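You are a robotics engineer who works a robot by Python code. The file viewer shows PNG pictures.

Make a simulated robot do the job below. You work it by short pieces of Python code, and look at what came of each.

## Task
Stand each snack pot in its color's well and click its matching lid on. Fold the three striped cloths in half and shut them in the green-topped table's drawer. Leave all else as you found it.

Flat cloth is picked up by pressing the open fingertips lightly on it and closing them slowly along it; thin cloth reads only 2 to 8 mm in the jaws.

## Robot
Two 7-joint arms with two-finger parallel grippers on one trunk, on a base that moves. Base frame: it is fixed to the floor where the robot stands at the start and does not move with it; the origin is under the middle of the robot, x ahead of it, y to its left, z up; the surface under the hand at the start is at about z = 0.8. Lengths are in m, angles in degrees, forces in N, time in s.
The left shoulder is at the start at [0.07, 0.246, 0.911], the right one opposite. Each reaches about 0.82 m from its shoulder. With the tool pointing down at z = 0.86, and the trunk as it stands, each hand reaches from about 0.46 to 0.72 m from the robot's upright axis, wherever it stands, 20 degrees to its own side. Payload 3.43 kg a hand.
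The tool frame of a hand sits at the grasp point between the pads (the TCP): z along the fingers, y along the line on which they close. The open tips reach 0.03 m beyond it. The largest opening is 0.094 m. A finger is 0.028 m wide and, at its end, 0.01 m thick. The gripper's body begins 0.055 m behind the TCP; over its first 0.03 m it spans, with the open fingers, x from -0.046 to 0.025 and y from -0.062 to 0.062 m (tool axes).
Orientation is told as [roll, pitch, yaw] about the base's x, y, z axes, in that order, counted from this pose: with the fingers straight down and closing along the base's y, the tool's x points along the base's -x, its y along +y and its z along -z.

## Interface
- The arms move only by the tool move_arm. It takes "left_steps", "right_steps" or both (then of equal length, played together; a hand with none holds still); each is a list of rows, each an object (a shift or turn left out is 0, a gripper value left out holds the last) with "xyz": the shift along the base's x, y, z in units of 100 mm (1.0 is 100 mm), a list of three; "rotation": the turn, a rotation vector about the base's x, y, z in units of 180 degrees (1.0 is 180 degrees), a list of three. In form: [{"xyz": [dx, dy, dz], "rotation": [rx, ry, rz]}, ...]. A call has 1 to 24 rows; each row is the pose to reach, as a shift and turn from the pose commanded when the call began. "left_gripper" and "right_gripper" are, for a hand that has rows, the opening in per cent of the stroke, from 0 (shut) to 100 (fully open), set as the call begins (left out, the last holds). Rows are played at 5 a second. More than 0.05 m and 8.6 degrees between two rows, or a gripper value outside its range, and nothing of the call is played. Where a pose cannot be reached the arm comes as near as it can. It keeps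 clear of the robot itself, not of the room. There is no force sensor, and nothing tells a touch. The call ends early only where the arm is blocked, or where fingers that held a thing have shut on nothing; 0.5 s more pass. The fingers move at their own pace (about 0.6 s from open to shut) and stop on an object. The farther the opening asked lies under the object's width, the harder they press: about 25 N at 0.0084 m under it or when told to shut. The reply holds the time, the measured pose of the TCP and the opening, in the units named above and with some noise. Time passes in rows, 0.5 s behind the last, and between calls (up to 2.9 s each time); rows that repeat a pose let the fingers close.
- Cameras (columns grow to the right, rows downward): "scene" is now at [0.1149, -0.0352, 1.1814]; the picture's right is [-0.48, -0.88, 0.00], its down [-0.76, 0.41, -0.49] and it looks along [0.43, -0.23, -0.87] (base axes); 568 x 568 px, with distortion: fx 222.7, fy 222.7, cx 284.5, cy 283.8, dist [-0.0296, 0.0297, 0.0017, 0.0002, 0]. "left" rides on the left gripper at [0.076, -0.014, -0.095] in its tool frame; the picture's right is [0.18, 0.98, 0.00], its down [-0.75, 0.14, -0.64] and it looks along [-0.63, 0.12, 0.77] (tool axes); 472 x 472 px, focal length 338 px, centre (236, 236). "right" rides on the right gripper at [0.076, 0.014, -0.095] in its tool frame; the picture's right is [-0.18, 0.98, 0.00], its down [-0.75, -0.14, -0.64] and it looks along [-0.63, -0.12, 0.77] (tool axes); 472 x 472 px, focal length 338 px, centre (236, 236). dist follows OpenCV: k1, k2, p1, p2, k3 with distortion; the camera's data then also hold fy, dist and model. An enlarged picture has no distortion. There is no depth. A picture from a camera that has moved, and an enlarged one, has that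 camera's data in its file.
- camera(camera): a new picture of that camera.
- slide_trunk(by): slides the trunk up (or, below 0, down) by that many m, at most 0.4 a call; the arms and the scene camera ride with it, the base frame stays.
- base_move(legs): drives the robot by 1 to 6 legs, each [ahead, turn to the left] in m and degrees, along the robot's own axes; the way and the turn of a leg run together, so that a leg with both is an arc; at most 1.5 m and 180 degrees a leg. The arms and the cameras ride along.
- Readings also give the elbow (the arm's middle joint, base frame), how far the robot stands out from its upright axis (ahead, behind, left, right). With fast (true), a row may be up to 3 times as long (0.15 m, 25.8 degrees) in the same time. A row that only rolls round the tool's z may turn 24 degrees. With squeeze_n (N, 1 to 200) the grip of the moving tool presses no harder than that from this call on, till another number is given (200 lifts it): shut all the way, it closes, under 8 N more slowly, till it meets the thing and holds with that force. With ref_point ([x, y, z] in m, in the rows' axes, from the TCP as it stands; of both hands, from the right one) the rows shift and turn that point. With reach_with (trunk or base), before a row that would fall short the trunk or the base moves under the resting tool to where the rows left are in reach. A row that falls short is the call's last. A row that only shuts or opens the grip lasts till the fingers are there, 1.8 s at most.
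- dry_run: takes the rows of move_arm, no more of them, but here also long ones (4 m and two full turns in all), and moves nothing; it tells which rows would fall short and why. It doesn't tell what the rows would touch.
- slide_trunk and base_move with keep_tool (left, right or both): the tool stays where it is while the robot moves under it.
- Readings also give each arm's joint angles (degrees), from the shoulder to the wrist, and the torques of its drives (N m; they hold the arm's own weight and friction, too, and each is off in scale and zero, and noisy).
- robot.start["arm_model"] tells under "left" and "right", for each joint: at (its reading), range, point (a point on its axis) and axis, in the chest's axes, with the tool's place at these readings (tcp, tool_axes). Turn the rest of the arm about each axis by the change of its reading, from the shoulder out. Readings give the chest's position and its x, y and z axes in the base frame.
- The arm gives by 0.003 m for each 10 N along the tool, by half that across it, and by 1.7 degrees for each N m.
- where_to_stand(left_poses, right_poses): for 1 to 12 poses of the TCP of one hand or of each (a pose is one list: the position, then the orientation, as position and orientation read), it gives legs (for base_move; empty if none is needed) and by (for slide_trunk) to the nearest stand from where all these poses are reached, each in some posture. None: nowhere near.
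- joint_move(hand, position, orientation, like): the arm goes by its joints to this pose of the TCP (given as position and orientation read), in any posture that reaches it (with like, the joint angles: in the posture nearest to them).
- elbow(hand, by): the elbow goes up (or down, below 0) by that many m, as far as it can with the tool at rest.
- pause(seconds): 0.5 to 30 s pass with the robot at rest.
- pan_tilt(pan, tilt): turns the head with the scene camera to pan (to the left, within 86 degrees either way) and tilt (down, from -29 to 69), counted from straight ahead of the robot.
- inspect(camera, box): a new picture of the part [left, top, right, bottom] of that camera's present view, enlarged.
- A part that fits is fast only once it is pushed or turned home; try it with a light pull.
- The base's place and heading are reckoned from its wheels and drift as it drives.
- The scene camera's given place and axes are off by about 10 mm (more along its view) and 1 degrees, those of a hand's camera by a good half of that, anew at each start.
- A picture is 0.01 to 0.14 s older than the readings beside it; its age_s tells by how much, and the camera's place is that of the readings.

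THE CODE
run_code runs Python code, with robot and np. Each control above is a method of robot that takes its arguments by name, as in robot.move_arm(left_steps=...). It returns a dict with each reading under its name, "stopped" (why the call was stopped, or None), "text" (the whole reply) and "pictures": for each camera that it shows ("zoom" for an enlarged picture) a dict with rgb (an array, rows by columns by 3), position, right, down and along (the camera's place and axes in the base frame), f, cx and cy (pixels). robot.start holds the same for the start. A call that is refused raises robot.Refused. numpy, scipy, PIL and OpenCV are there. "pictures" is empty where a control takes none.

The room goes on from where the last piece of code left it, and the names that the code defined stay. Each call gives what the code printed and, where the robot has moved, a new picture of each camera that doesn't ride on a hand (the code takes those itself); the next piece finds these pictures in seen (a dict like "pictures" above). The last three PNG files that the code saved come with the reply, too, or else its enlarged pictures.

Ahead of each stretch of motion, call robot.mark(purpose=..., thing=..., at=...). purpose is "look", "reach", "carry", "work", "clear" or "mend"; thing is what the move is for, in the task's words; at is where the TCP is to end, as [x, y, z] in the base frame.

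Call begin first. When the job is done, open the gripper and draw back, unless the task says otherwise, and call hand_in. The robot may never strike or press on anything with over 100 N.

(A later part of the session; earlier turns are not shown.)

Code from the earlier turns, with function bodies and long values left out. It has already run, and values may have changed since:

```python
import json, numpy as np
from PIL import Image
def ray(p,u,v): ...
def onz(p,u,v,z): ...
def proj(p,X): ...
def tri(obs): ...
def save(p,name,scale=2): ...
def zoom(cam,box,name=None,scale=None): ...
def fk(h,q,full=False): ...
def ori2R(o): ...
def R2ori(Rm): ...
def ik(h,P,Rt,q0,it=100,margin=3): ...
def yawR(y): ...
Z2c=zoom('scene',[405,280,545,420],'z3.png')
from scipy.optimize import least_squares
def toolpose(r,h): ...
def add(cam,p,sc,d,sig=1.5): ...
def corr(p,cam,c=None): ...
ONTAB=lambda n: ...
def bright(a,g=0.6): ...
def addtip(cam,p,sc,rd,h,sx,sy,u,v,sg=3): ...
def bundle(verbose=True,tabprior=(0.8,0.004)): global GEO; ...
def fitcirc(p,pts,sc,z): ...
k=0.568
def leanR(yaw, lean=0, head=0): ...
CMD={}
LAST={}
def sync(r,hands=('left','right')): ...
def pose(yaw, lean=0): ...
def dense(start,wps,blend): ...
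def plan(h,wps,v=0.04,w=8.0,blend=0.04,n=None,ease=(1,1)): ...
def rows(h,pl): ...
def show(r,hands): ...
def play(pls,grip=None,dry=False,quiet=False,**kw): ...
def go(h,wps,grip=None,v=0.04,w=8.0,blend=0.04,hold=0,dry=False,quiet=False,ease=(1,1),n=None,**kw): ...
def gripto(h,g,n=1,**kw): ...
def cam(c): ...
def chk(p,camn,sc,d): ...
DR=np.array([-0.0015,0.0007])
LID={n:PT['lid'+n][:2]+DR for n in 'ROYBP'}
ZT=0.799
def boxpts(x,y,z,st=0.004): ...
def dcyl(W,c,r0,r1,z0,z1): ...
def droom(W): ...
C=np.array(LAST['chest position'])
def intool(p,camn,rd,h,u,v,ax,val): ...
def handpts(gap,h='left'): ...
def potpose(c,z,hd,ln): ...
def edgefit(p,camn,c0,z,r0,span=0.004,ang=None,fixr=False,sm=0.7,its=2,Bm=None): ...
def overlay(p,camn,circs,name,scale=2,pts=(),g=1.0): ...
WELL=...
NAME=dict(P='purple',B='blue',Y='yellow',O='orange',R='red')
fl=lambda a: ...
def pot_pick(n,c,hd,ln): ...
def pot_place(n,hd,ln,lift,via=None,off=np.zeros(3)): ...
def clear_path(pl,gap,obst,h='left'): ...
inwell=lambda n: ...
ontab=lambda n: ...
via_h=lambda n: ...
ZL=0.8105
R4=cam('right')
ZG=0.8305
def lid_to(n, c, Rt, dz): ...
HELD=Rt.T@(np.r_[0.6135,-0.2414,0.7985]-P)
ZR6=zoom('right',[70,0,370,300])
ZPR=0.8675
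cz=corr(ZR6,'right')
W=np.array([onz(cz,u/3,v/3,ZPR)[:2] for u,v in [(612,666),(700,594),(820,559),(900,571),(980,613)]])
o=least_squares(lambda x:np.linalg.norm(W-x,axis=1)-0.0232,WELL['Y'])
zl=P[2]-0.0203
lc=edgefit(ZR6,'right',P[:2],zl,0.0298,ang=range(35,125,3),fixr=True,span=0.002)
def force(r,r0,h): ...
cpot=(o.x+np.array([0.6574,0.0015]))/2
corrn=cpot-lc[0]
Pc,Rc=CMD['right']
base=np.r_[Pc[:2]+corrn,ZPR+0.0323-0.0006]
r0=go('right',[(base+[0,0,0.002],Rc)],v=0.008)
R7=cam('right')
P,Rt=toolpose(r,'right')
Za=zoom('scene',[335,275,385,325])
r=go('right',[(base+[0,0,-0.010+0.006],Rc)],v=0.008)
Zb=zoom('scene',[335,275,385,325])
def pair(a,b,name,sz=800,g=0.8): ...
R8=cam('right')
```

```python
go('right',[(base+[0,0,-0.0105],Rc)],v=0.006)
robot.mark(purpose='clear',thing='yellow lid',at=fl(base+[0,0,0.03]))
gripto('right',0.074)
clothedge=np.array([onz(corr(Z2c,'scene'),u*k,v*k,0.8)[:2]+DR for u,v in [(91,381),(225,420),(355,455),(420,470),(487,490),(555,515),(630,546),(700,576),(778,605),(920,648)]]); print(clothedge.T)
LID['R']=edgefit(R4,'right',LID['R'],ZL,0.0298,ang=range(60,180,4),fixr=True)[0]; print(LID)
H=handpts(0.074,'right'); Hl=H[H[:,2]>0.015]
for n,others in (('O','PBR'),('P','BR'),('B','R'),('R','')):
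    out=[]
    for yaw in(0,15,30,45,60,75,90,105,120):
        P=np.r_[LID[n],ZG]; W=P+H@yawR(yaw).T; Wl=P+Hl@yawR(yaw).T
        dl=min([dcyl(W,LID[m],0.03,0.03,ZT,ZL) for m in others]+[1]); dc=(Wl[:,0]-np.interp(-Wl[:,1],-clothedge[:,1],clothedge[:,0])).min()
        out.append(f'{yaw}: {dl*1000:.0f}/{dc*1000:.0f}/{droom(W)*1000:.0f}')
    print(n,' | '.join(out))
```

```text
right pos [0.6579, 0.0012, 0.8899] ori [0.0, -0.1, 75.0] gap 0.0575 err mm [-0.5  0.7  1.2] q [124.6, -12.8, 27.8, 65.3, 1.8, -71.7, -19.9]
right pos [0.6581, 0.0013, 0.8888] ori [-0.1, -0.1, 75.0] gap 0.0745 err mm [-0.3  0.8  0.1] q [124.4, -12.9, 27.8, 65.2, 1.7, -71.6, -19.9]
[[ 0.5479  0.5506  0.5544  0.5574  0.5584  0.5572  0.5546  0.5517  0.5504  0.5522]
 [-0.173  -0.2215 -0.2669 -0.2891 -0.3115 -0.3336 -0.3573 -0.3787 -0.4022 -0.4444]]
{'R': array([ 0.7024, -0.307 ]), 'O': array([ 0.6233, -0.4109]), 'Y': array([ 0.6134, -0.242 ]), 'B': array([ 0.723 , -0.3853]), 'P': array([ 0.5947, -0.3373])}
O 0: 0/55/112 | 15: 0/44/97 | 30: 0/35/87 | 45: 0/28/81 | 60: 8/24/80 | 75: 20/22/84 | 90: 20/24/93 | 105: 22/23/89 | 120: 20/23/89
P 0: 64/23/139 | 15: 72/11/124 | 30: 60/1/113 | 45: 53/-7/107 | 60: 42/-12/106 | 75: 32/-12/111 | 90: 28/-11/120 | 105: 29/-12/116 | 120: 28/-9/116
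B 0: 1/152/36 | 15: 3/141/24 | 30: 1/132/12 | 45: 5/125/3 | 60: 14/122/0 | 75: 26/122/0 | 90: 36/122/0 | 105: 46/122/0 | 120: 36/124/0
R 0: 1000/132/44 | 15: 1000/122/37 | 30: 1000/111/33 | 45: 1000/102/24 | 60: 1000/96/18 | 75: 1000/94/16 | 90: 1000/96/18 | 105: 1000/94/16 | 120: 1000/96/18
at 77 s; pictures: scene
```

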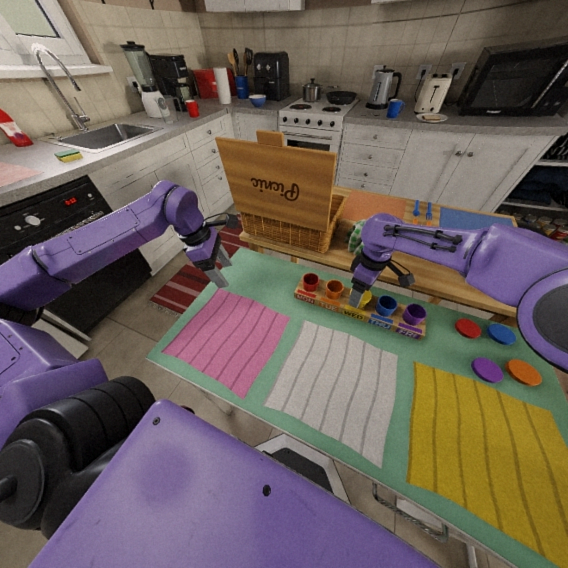

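```python
LID['R']=np.array([0.7066,-0.3058])
RIM=dict(O=np.array([0.6574,0.0772]),B=np.array([0.6573,-0.0740]),P=np.array([0.6582,-0.148]),R=np.array([0.657,0.1528]))
def lidgrip(c,yaw,ln=0):
    Rt=pose(yaw,-ln)   # camera side low, fingers point ahead
    if ln==0: return np.r_[c,ZG],Rt
    # low corner of the tip 1.3 mm over the table; lid axis crosses the tip edge 4 mm from its middle towards that corner
    tip=np.r_[c,0.8005+0.010*np.sin(np.radians(ln))]
    return tip-Rt@[0.004,0,0.03],Rt
def lid_reach(n,yaw,ln=0,gap=0.078):
    P0,R0_=CMD['right']; Pg,Rt=lidgrip(LID[n],yaw,ln); pre=Pg+[0,0,0.04]
    wps=[(P0+[0,-0.004,0.045],R0_),(pre+[-0.005,0.03,0.05],Rt),(pre,Rt)]
    d=go('right',wps,dry=True); assert 'every row' in d['text']
    robot.mark(purpose='reach',thing=NAME[n]+' lid',at=fl(Pg))
    r=go('right',wps,v=0.045,blend=0.03,grip=gap)
    Rx=cam('right'); e=edgefit(Rx,'right',LID[n],ZL,0.0298,ang=range(yaw-55,yaw+56,3),fixr=True,span=0.003); e2=edgefit(Rx,'right',LID[n],ZL,0.0298,ang=range(yaw-80,yaw+81,3),span=0.003)
    print('lid',e,e2,LID[n]); overlay(Rx,'right',[(e[0],ZL,0.0298)],'r0.png')
    assert np.linalg.norm(e[0]-LID[n])<0.003
    return e[0]
def lid_pick(n,c,yaw,ln=0):
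    global HELD
    Pg,Rt=lidgrip(c,yaw,ln); Pg=Pg+[0.0004,-0.0003,0]
    go('right',[(Pg,Rt)],v=0.016,grip=0.074,quiet=True)
    r=gripto('right',0.0,squeeze_n=30); assert 0.055<r['right_finger_gap']<0.06
    Rx=cam('right'); e=edgefit(Rx,'right',c,ZL,0.0298,ang=range(yaw-42,yaw+43,3),fixr=True,span=0.003)
    P,Rm=toolpose(r,'right'); HELD=Rm.T@(np.r_[e[0],0.7985]-P); print('held',e,HELD); HELD[1]=HELD[1]*0.5
    return Rx
def lid_carry(n,yaw,ln=0,dz=0.012,lift=(0,0,0.1),via=None):
    Rt=pose(yaw,-ln); tgt=lid_to(n,RIM[n]+[0.0008,-0.0004],Rt,dz); P0,R0_=CMD['right']
    wps=[(P0+lift,R0_)]+(via or [])+[(tgt+[0,-0.015,0.02],Rt),(tgt,Rt)]
    d=go('right',wps,dry=True); assert 'every row' in d['text']
    robot.mark(purpose='carry',thing=NAME[n]+' lid',at=fl(tgt-[0,0,dz+0.01]))
    r=go('right',wps,v=0.042,blend=0.035)
    P,Rm=toolpose(r,'right'); X=P+Rm@HELD; print('lid now',X,'rim',RIM[n])
    Zx=zoom('right',[70,0,370,300]); overlay(Zx,'right',[(RIM[m],ZPR,0.0253) for m in RIM]+[(X[:2],X[2]+0.012,0.0298)],'r.png',2.5)
    return r
c=lid_reach('O',80); lid_pick('O',c,80); r0=lid_carry('O',80)
```

```text
dry 14 rows: every row is in reach
right pos [0.6226, -0.4106, 0.8706] ori [-0.1, -0.3, 80.2] gap 0.0785 err mm [-0.7  0.3  0.1] q [138.3, 35.4, 5.7, 87.2, -20.4, -63.0, -59.7]
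lid (array([ 0.6237, -0.4097]), 0.0298, 1.0) (array([ 0.6237, -0.409 ]), np.float64(0.029187856096238734), 1.0) [ 0.6233 -0.4109]
right pos [0.6237, -0.4101, 0.8306] ori [-0.1, -0.3, 80.2] gap 0.0573 err mm [-0.4 -0.1  0.1] q [132.5, 35.2, 6.5, 85.9, -22.4, -57.8, -61.1]
held (array([ 0.6238, -0.4094]), 0.0298, 1.0) [-0.0005  0.0001  0.0321]
dry 16 rows: every row is in reach
right pos [0.6574, 0.0768, 0.9125] ori [-0.2, -0.2, 80.2] gap 0.0573 err mm [-0.7  0.5  0.9] q [115.5, -17.8, 40.4, 47.7, -5.4, -86.2, -11.2]
lid now [0.6576 0.0774 0.8804] rim [0.6574 0.0772]
at 86 s; pictures: scene, r0.png, r.png
```

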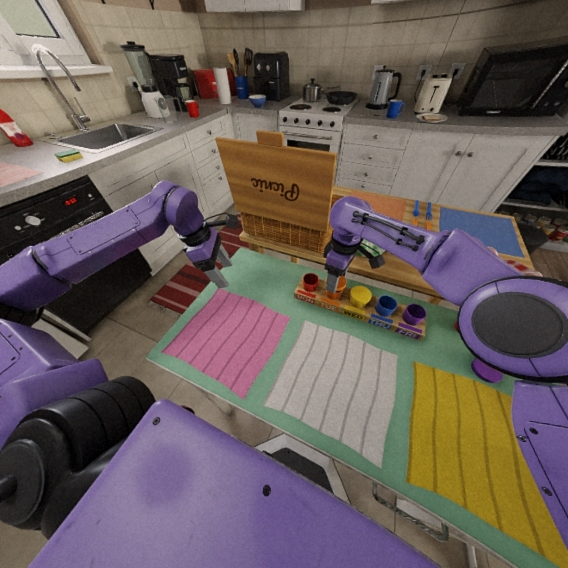

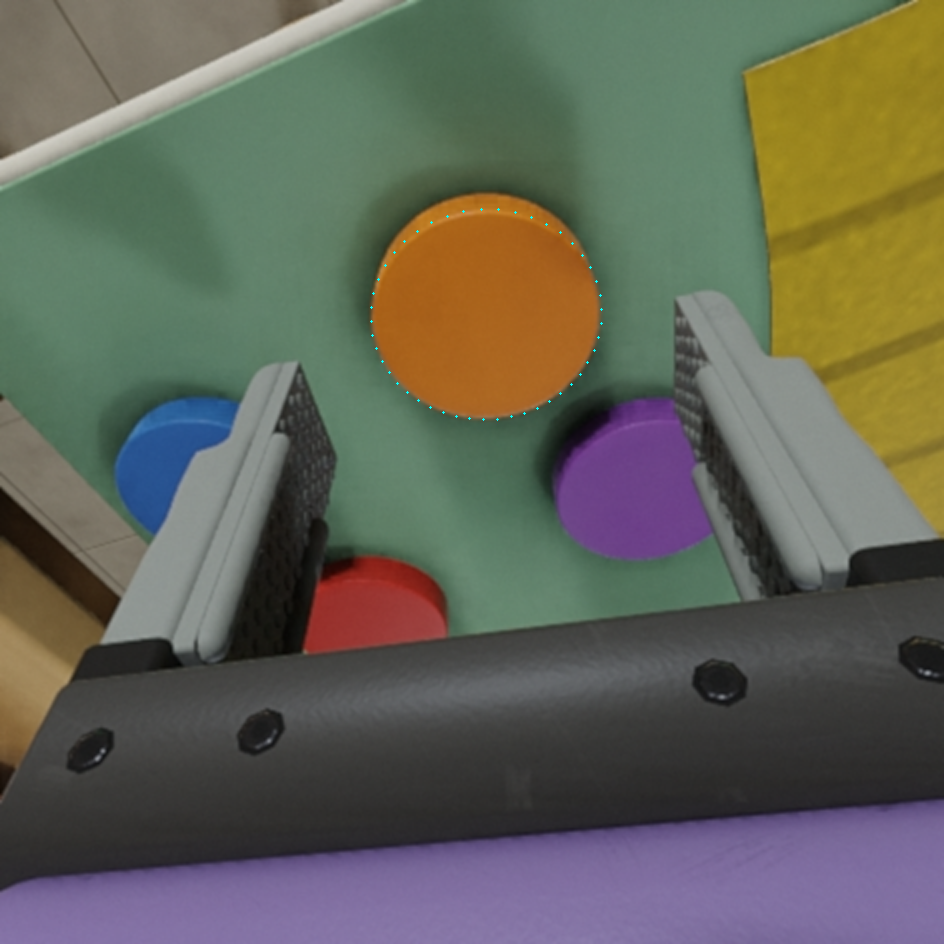

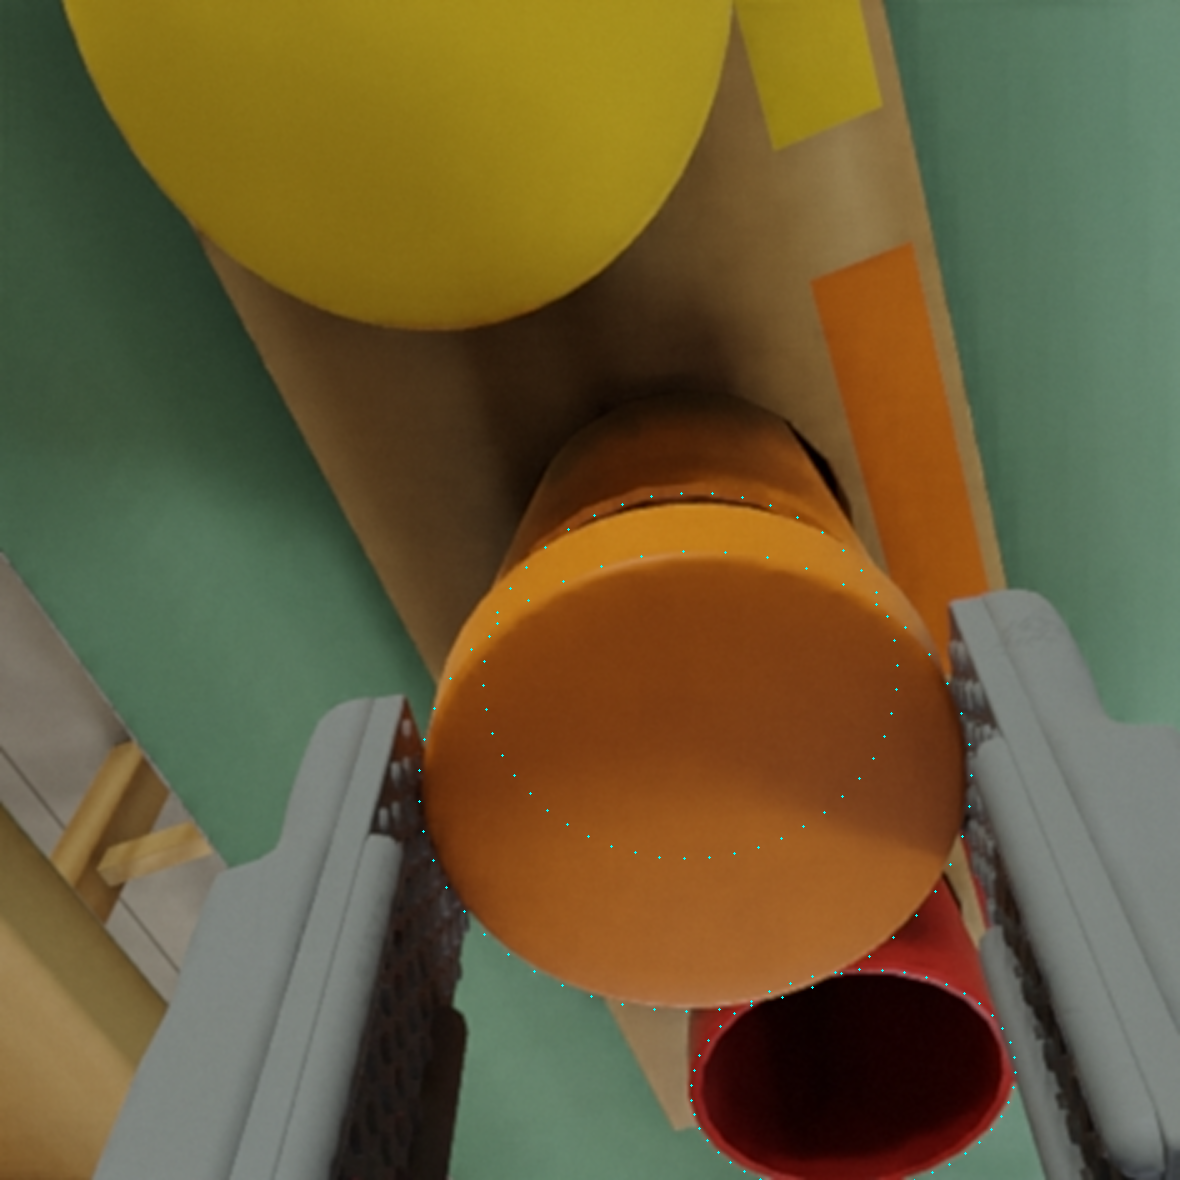

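```python
def lid_press(n,r0,dxy=(0,0),box=None,depth=-0.0225):
    Pc,Rc=CMD['right']; zh=-(Rc@HELD)[2]
    base=np.r_[Pc[:2]+dxy,ZPR+zh-0.0006]
    robot.mark(purpose='work',thing=NAME[n]+' lid',at=fl(base-[0,0,0.01]))
    pl=[(base+[0,0,dz],Rc) for dz in (0.005,0.001,-0.003,-0.007,-0.011,-0.015,-0.019,depth)]
    r=play({'right':pl}); dep=(r['right_position'][2]-zh-ZPR)*1000
    print('F',force(r,r0,'right'),'depth',dep)
    u,v=proj(corr(cam('scene'),'scene'),np.r_[base[:2],0.86])[0]; box=[u-25,v-25,u+25,v+25]
    Za=zoom('scene',box); Ra=cam('right')
    if dep>-9.0:
        pair(Za,Ra,'z1.png'); return base,False
    r=go('right',[(base+[0,0,-0.004],Rc)],v=0.008); print('pull F',force(r,r0,'right'),'depth',(r['right_position'][2]-zh-ZPR)*1000)
    Zb=zoom('scene',box); Rb=cam('right'); pair(Za,Zb,'z1.png'); pair(Ra,Rb,'r.png')
    return base,True
def lid_release(n,base):
    go('right',[(base+[0,0,-0.0105],CMD['right'][1])],v=0.007,quiet=True)
    robot.mark(purpose='clear',thing=NAME[n]+' lid',at=fl(base+[0,0,0.03]))
    gripto('right',0.073,quiet=True)
base,ok=lid_press('O',r0,(0.0004,-0.0006))
```

```text
right pos [0.6573, 0.0762, 0.8897] ori [-0.5, -0.4, 80.1] gap 0.0574 err mm [-1.2  0.5 13.2] q [111.5, -16.8, 43.0, 47.3, -11.7, -84.4, -10.3]
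F [ -6.7  -2.3 -23.1] depth -9.903004787993552
right pos [0.6579, 0.0764, 0.8948] ori [-0.1, -0.2, 80.2] gap 0.0573 err mm [-0.6  0.7 -0.2] q [112.5, -16.6, 43.3, 47.7, -10.8, -85.3, -10.0]
pull F [-3.  -0.1  2.8] depth -4.803004787993559
at 90 s; pictures: scene, z1.png, r.png
```

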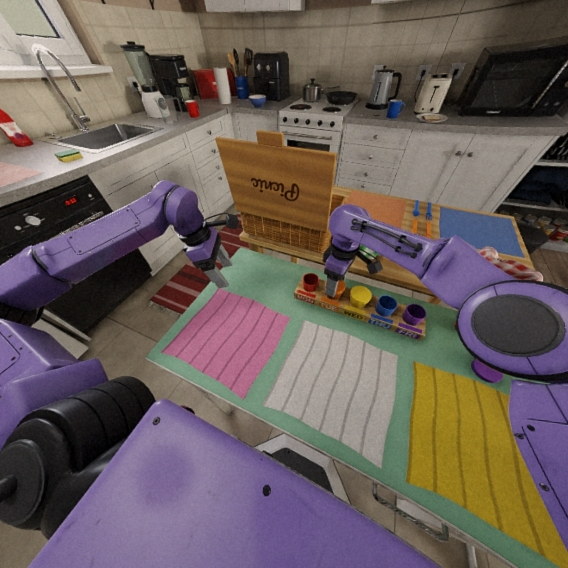

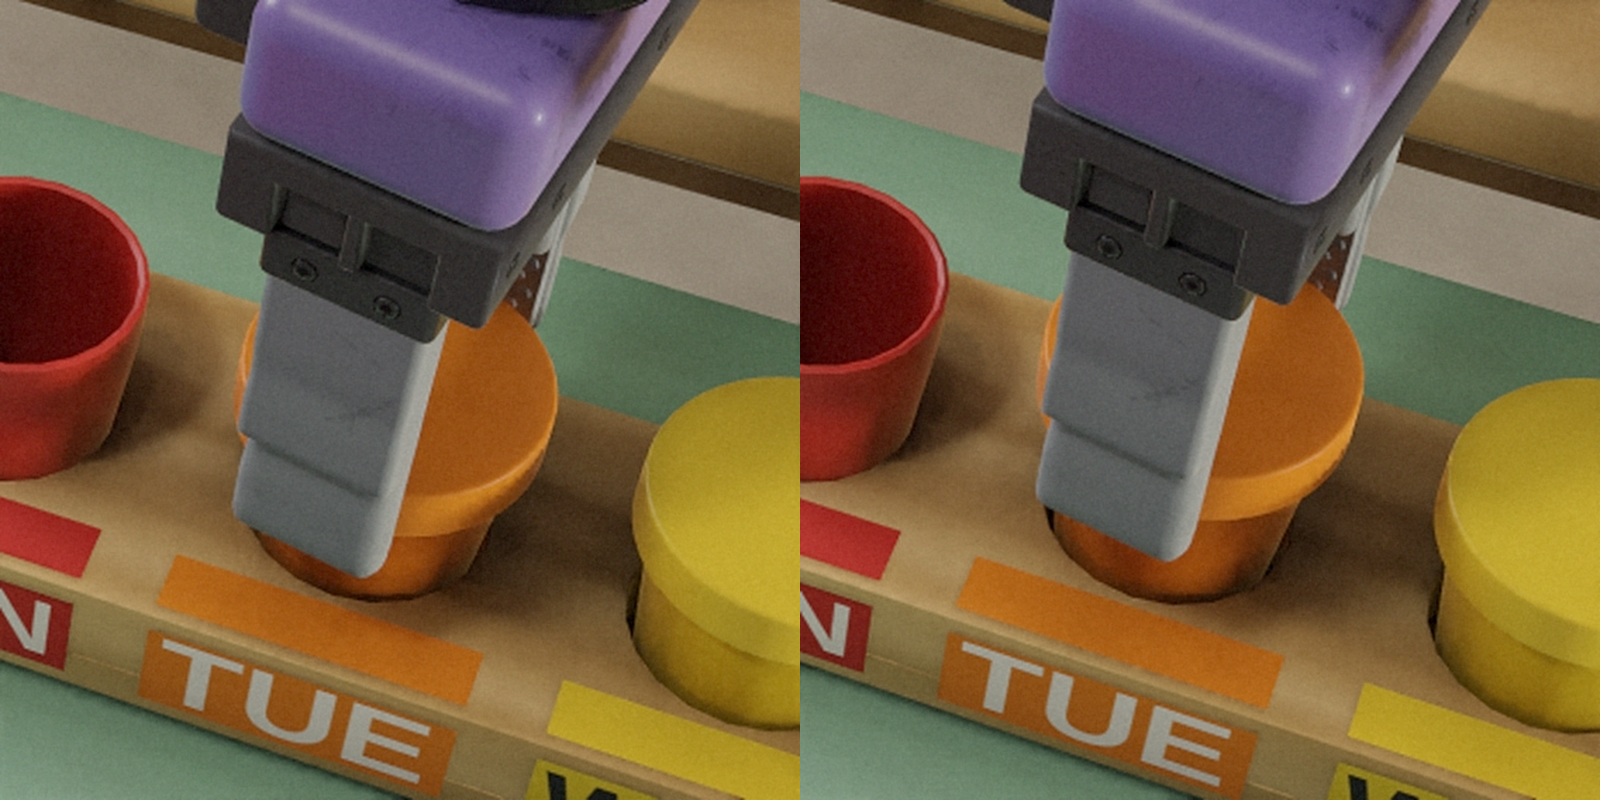

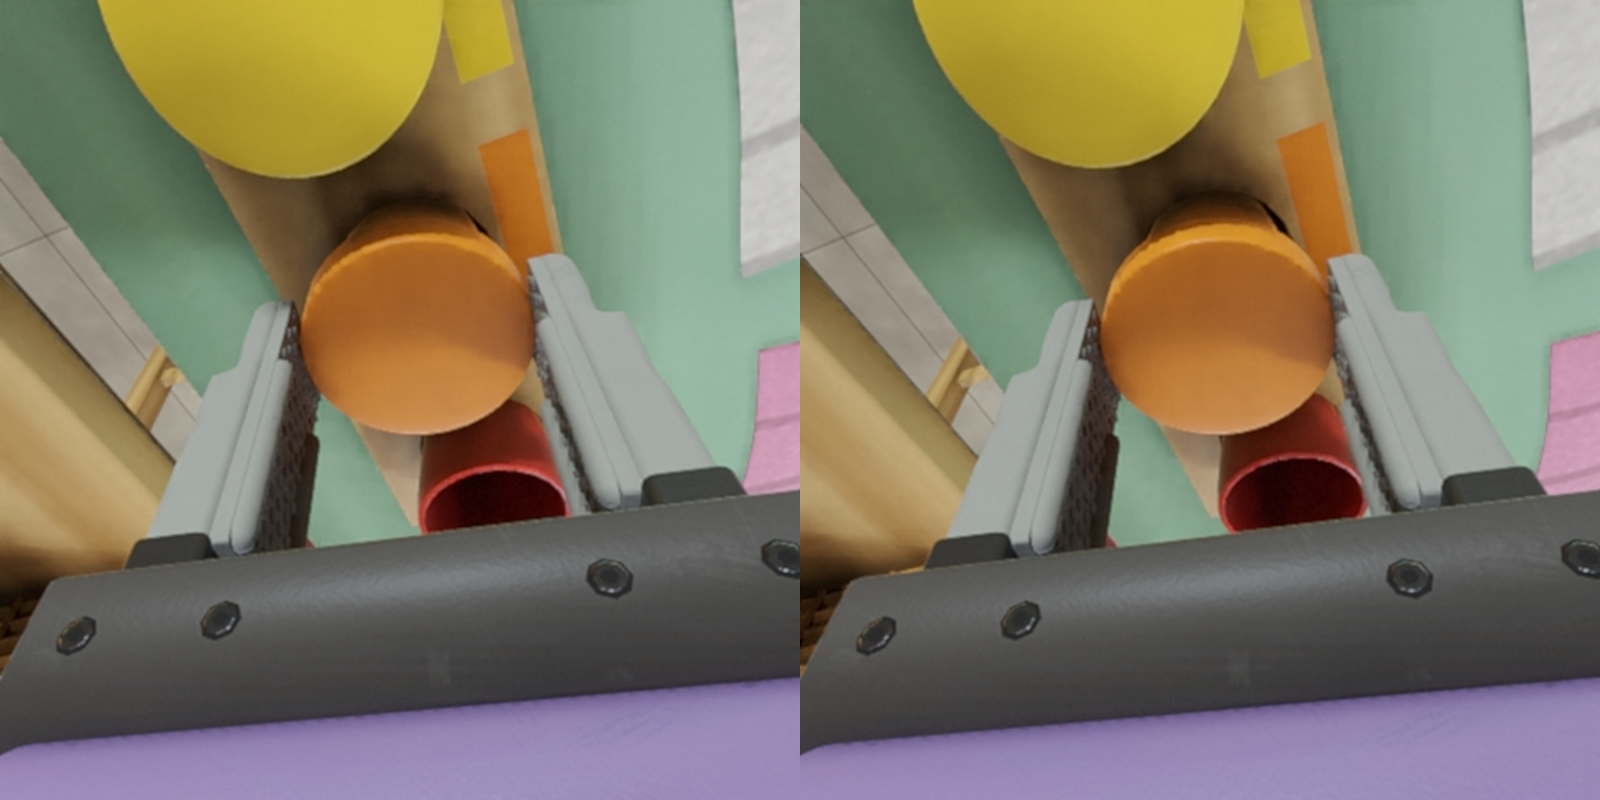

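```python
lid_release('O',base)
lidded=lambda n:(WELL[n],0.03,0.03,0.857,0.870)
qr=np.array(LAST['right_joint angles'])
for yaw,ln in((55,12),(55,15),(60,15),(65,18),(50,14)):
    Rt=pose(yaw,-ln); Pg,_=lidgrip(RIM['R'],yaw,ln); Pg=Pg+[0,0,0.059]
    print(yaw,ln,clear_path([(Pg,Rt)],0.073,[lidded('O')],'right'),[ik('right',Pg+[0,0,dz]-C,Rt,qr,margin=1)[0].round(0) for dz in(0,0.04)])
    Pp,_=lidgrip(LID['R'],yaw,ln); print('   pick',clear_path([(Pp,Rt)],0.078,[(LID[m],0.03,0.03,ZT,ZL) for m in 'BP'],'right'))
    print('   ',robot.dry_run(right_steps=rows('right',[(Pg+[0,-0.05,0.045],Rt),(Pg+[0,0,0.04],Rt),(Pg-[0,0,0.012],Rt)]))['text'])
for yaw in(70,80,90):
    Pp,Rt=lidgrip(LID['R'],yaw,15); print(yaw,'pick',clear_path([(Pp,Rt)],0.076,[(LID[m],0.03,0.03,ZT,ZL) for m in 'BP'],'right'))
```

```text
55 12 [46. 19.] [array([111., -22.,  45.,  45., -15., -71.,  14.]), array([116., -22.,  45.,  45., -10., -76.,  14.])]
   pick [14. 14.]
    every row is in reach
55 15 [49. 19.] [array([115., -21.,  41.,  51., -12., -63.,  10.]), array([119., -20.,  43.,  51.,  -9., -68.,  11.])]
   pick [15. 14.]
    every row is in reach
60 15 [47. 22.] [array([114., -20.,  42.,  50., -12., -64.,   5.]), array([118., -20.,  44.,  50.,  -9., -69.,   6.])]
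   pick [13. 18.]
    every row is in reach
65 18 [48. 24.] [array([115., -17.,  44.,  54., -14., -60.,  -2.]), array([118., -17.,  46.,  54., -11., -64.,  -0.])]
   pick [12. 21.]
    every row is in reach
50 14 [51. 15.] [array([115., -22.,  41.,  50., -13., -65.,  17.]), array([119., -22.,  42.,  49.,  -8., -69.,  17.])]
   pick [17. 10.]
    every row is in reach
70 pick [12. 26.]
80 pick [11. 32.]
90 pick [12. 30.]
at 91 s; pictures: scene
```

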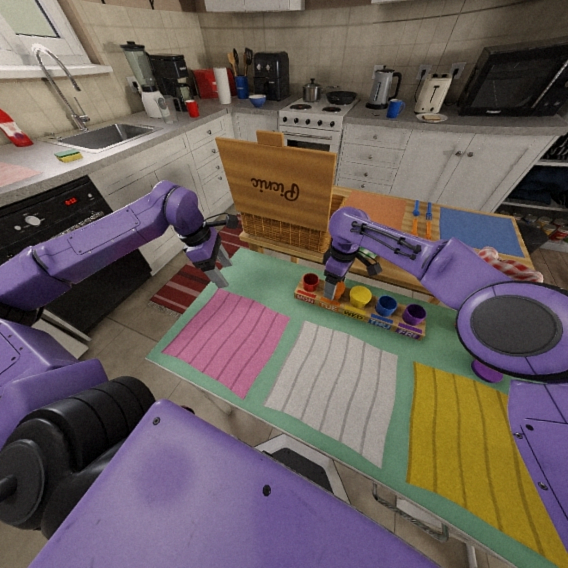

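```python
RIM['R']=np.array([0.6572,0.1522])
c=lid_reach('R',55,12,gap=0.076); Rx=lid_pick('R',c,55,12); save(Rx,'r1.png'); r0=lid_carry('R',55,12,lift=(-0.012,0.003,0.1))
```

```text
dry 13 rows: every row is in reach
right pos [0.7048, -0.3082, 0.8733] ori [0.1, -12.2, 55.2] gap 0.0763 err mm [-0.5 -0.5  0.5] q [122.6, 34.3, 28.6, 74.3, -21.6, -63.6, -28.4]
lid (array([ 0.7059, -0.3059]), 0.0298, 0.8918918918918919) (array([ 0.7066, -0.3054]), np.float64(0.029031300380580497), 0.9629629629629629) [ 0.7066 -0.3058]
right pos [0.7046, -0.308, 0.8329] ori [0.1, -12.2, 55.2] gap 0.0574 err mm [-0.4  0.1  0.1] q [117.8, 33.6, 28.4, 73.2, -23.1, -58.6, -30.8]
held (array([ 0.7061, -0.305 ]), 0.0298, 0.9310344827586207) [0.004  0.0004 0.0343]
dry 16 rows: every row is in reach
right pos [0.6559, 0.1491, 0.9142] ori [0.1, -12.1, 55.3] gap 0.0574 err mm [-0.4  0.   0.3] q [112.7, -20.4, 48.1, 45.6, -16.3, -74.1, 15.2]
lid now [0.6576 0.1519 0.8798] rim [0.6572 0.1522]
at 100 s; pictures: scene, r0.png, r1.png, r.png
```

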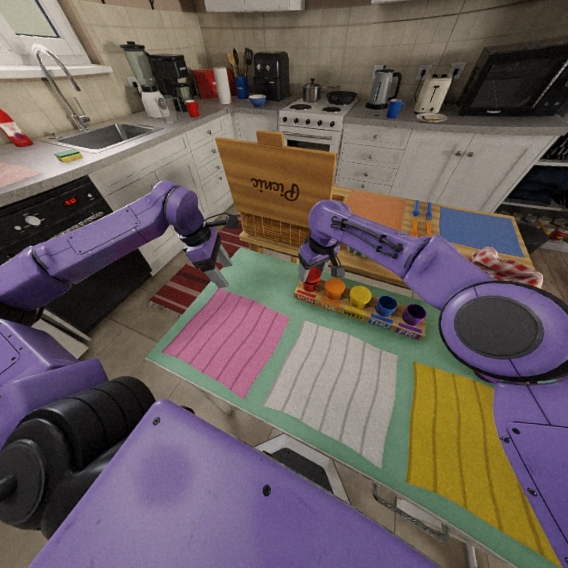

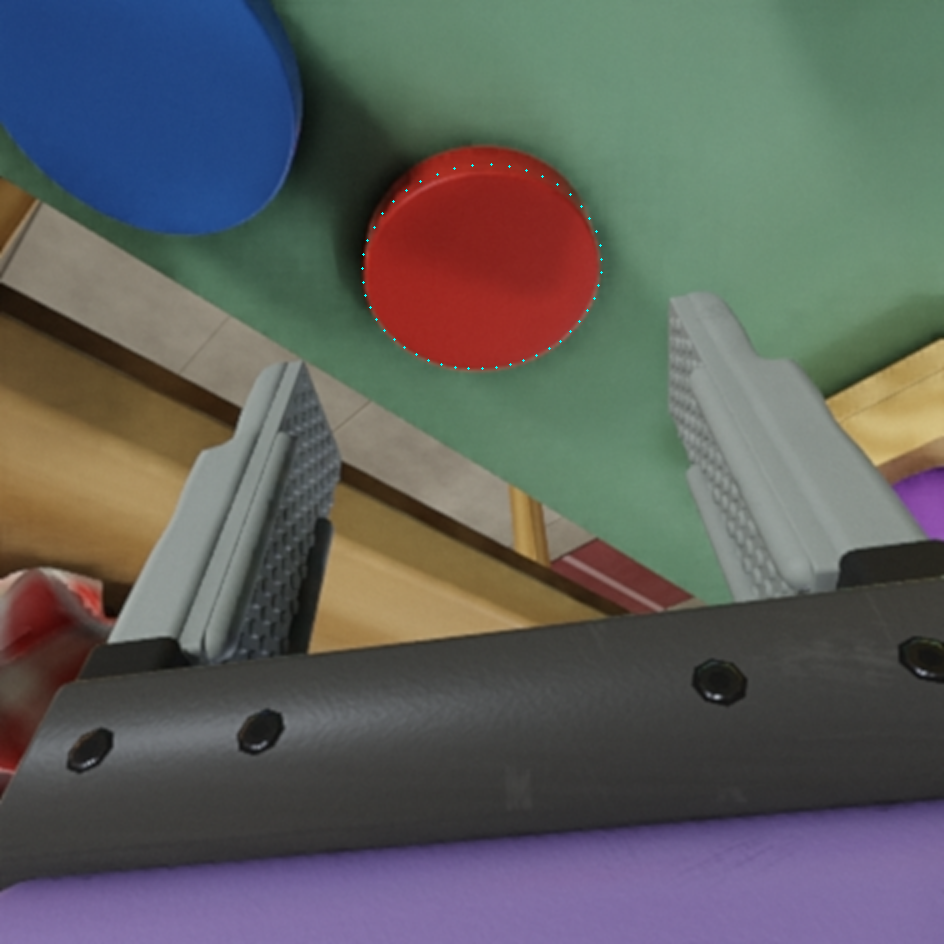

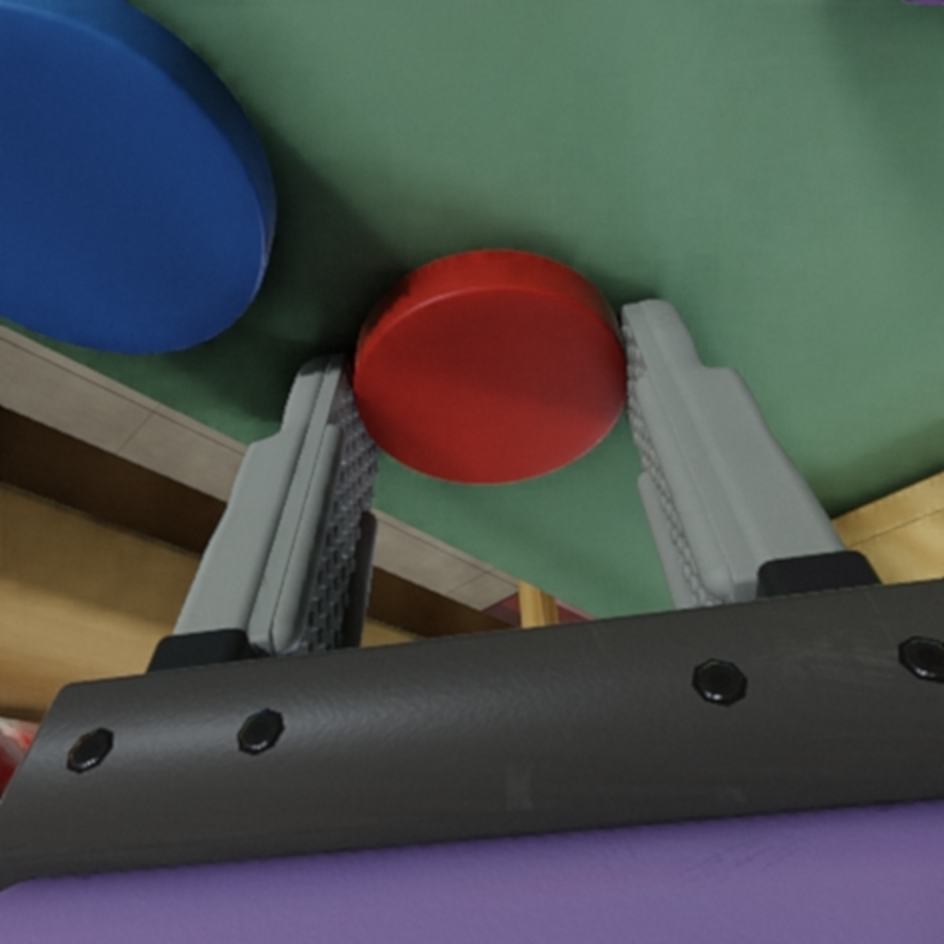

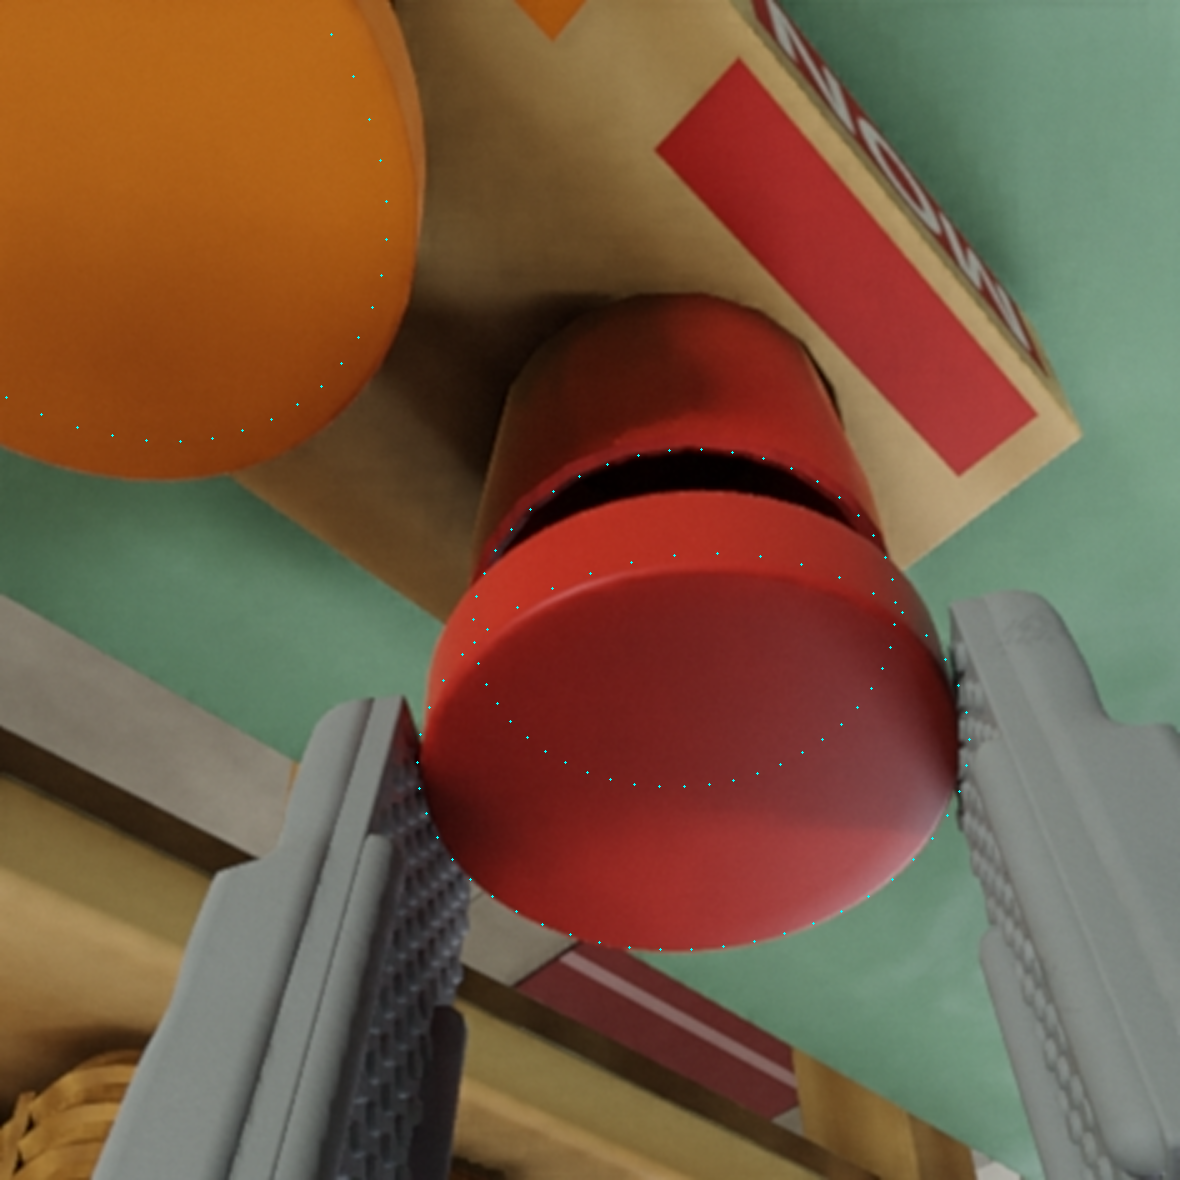

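```python
Zx=zoom('right',[70,0,370,300]); cz=corr(Zx,'right')
print([onz(cz,u/2.5,v/2.5,0.8325).round(4) for u,v in[(959,477),(1036,414),(655,150),(738,58)]])
base,ok=lid_press('R',r0,(-0.0003,-0.0006))
```

```text
[array([0.6299, 0.1817, 0.8325]), array([0.6173, 0.1813, 0.8325]), array([0.6297, 0.1216, 0.8325]), array([0.617 , 0.1216, 0.8325])]
right pos [0.6549, 0.1487, 0.8952] ori [0.0, -13.2, 54.9] gap 0.0575 err mm [-1.1  0.2 16.4] q [109.4, -19.2, 50.2, 46.3, -22.2, -71.4, 16.0]
F [ -4.2  -3.  -29.9] depth -6.712132666080839
at 101 s; pictures: scene, z1.png
```

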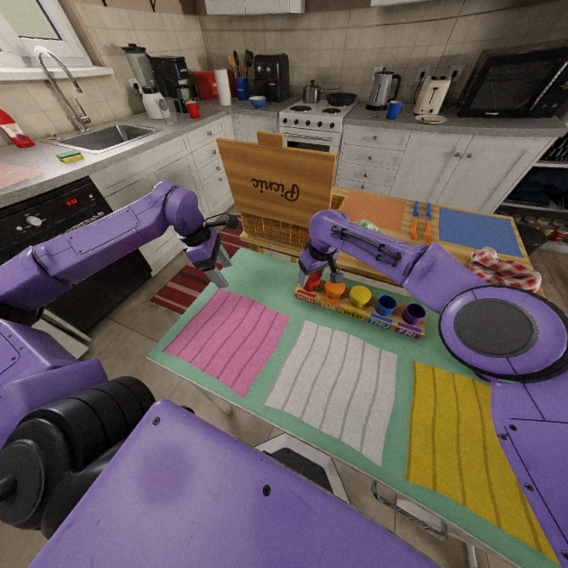

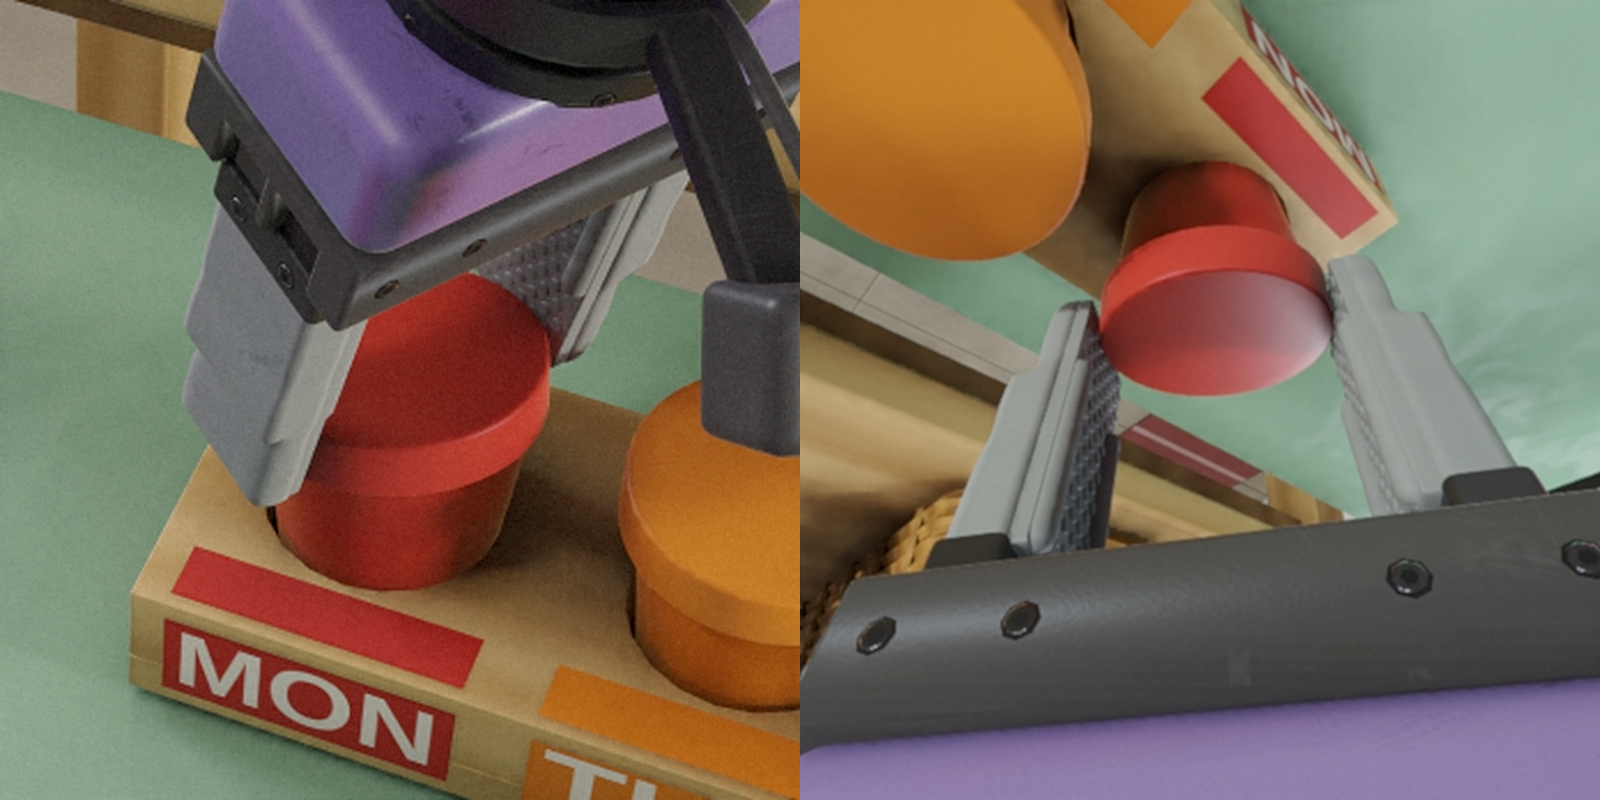

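```python
Zx=zoom('right',[150,70,340,260]); Image.fromarray(bright(Zx['rgb'],0.7)).resize((1000,1000),Image.LANCZOS).save('r.png')
Lx=cam('left'); save(Lx,'l.png',1.5)
print(LAST['right_position'],CMD['right'][0],base)
```

```text
[0.6549, 0.1487, 0.8952] [0.656  0.1485 0.8788] [0.656  0.1485 0.9013]
at 101 s; pictures: r.png, l.png
```

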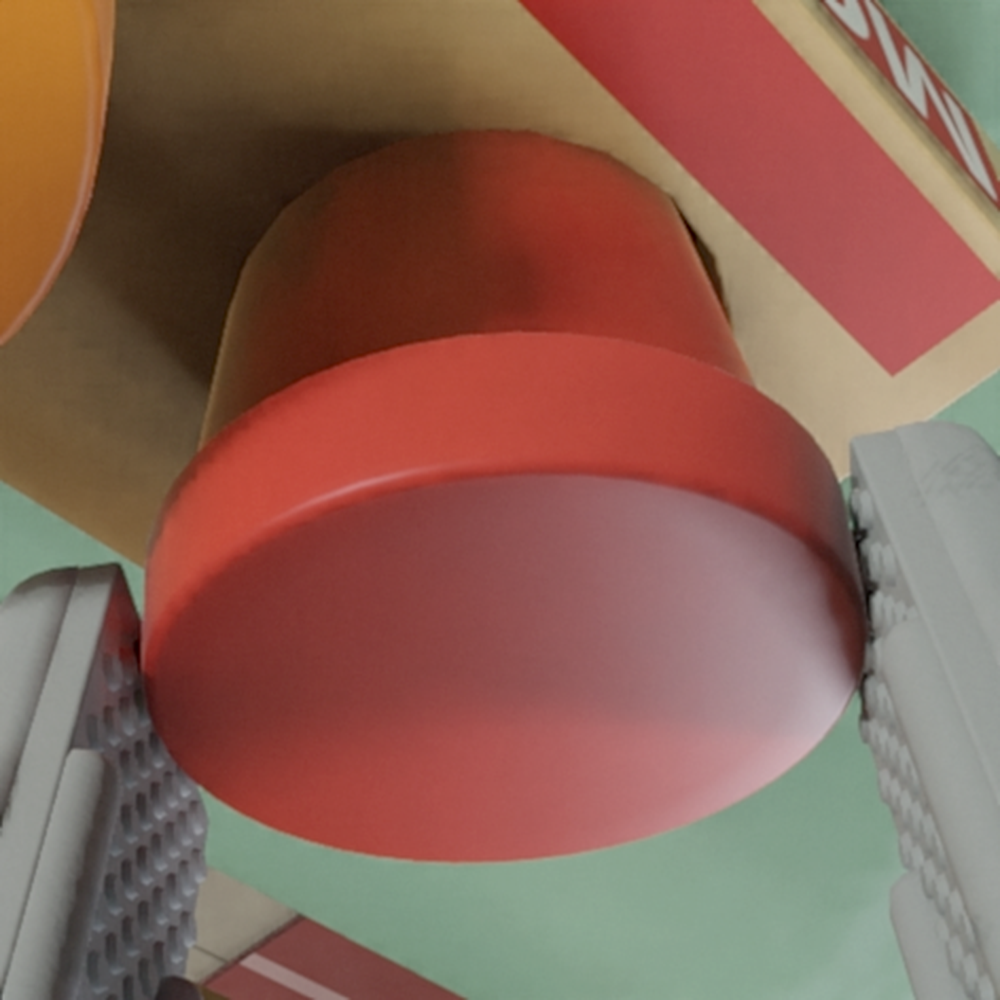

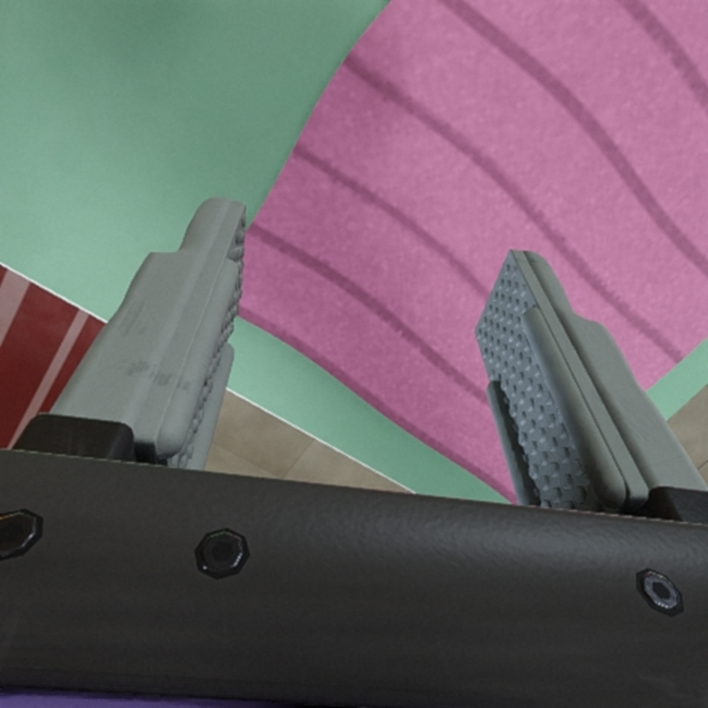

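```python
cz=corr(Zx,'right'); P,Rt=toolpose(LAST,'right')
top=np.array([(143,672),(180,590),(300,515),(420,478),(550,473),(700,495),(810,555),(866,640),(820,735),(700,820),(490,862),(300,830),(180,755)])*.472
bot=np.array([(520,331),(400,343),(300,380),(650,343),(760,390)])*.472
def lidres(x):
    n=np.r_[x[3:5],1]; n/=np.linalg.norm(n); out=[]
    for pts,hh,rr in((top,0,0.0288),(bot,-0.0118,0.0295)):
        c=x[:3]+hh*n
        for u,v in pts:
            o,d=ray(cz,u,v); X=o+d*((c-o)@n)/(d@n); out.append(np.linalg.norm(X-c)-rr)
    return np.array(out)*1000
o=least_squares(lidres,np.r_[0.657,0.152,0.873,0,0]); print(o.x,np.degrees(o.x[3:]),o.fun.round(1))
nrm=np.r_[o.x[3:5],1]; nrm/=np.linalg.norm(nrm); print('bottom centre',o.x[:3]-0.0118*nrm,'tilt',np.degrees(np.arccos(nrm[2])))
```

```text
[0.658  0.1526 0.8735 0.1457 0.1195] [8.348  6.8497] [ 0.4  0.3 -0.2  0.1 -0.3 -0.  -0.1  0.5 -0.6 -0.   0.5 -0.4 -0.2 -0.   0.  -0.4  0.3  0.1]
bottom centre [0.6563 0.1512 0.8619] tilt 10.673272703694805
at 101 s; pictures: none, as the robot has not moved
```

```python
HELD=Rt.T@(o.x[:3]-0.0118*nrm-P); nT=Rt.T@nrm; print(HELD,nT)
R22=pose(55,-22); print('normal after',R22@nT)
robot.mark(purpose='mend',thing='red lid',at=fl(np.r_[0.6558,0.1505,0.857]-R22@HELD))
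cc=np.array([0.6563,0.1503])
pl=[(np.r_[0.6565,0.1511,0.857]-pose(55,-13)@HELD,pose(55,-13)),(np.r_[0.6565,0.1508,0.863]-pose(55,-15)@HELD,pose(55,-15)),(np.r_[cc,0.866]-pose(55,-19)@HELD,pose(55,-19)),(np.r_[cc,0.8675]-R22@HELD,R22)]
r=play({'right':pl}); r0=r
Zx=zoom('right',[150,70,340,260]); Zs=zoom('scene',[287,260,337,310]); pair(Zx,Zs,'r.png',1000,0.7)
```

```text
[0.0048 0.0003 0.033 ] [-0.3981 -0.0496 -0.916 ]
normal after [ 0.0555 -0.0071  0.9984]
right pos [0.6515, 0.1448, 0.9] ori [0.1, -21.8, 54.8] gap 0.0574 err mm [-0.5  1.2  0.1] q [116.3, -12.1, 49.7, 63.4, -28.9, -52.8, 14.9]
at 103 s; pictures: scene, r.png
```

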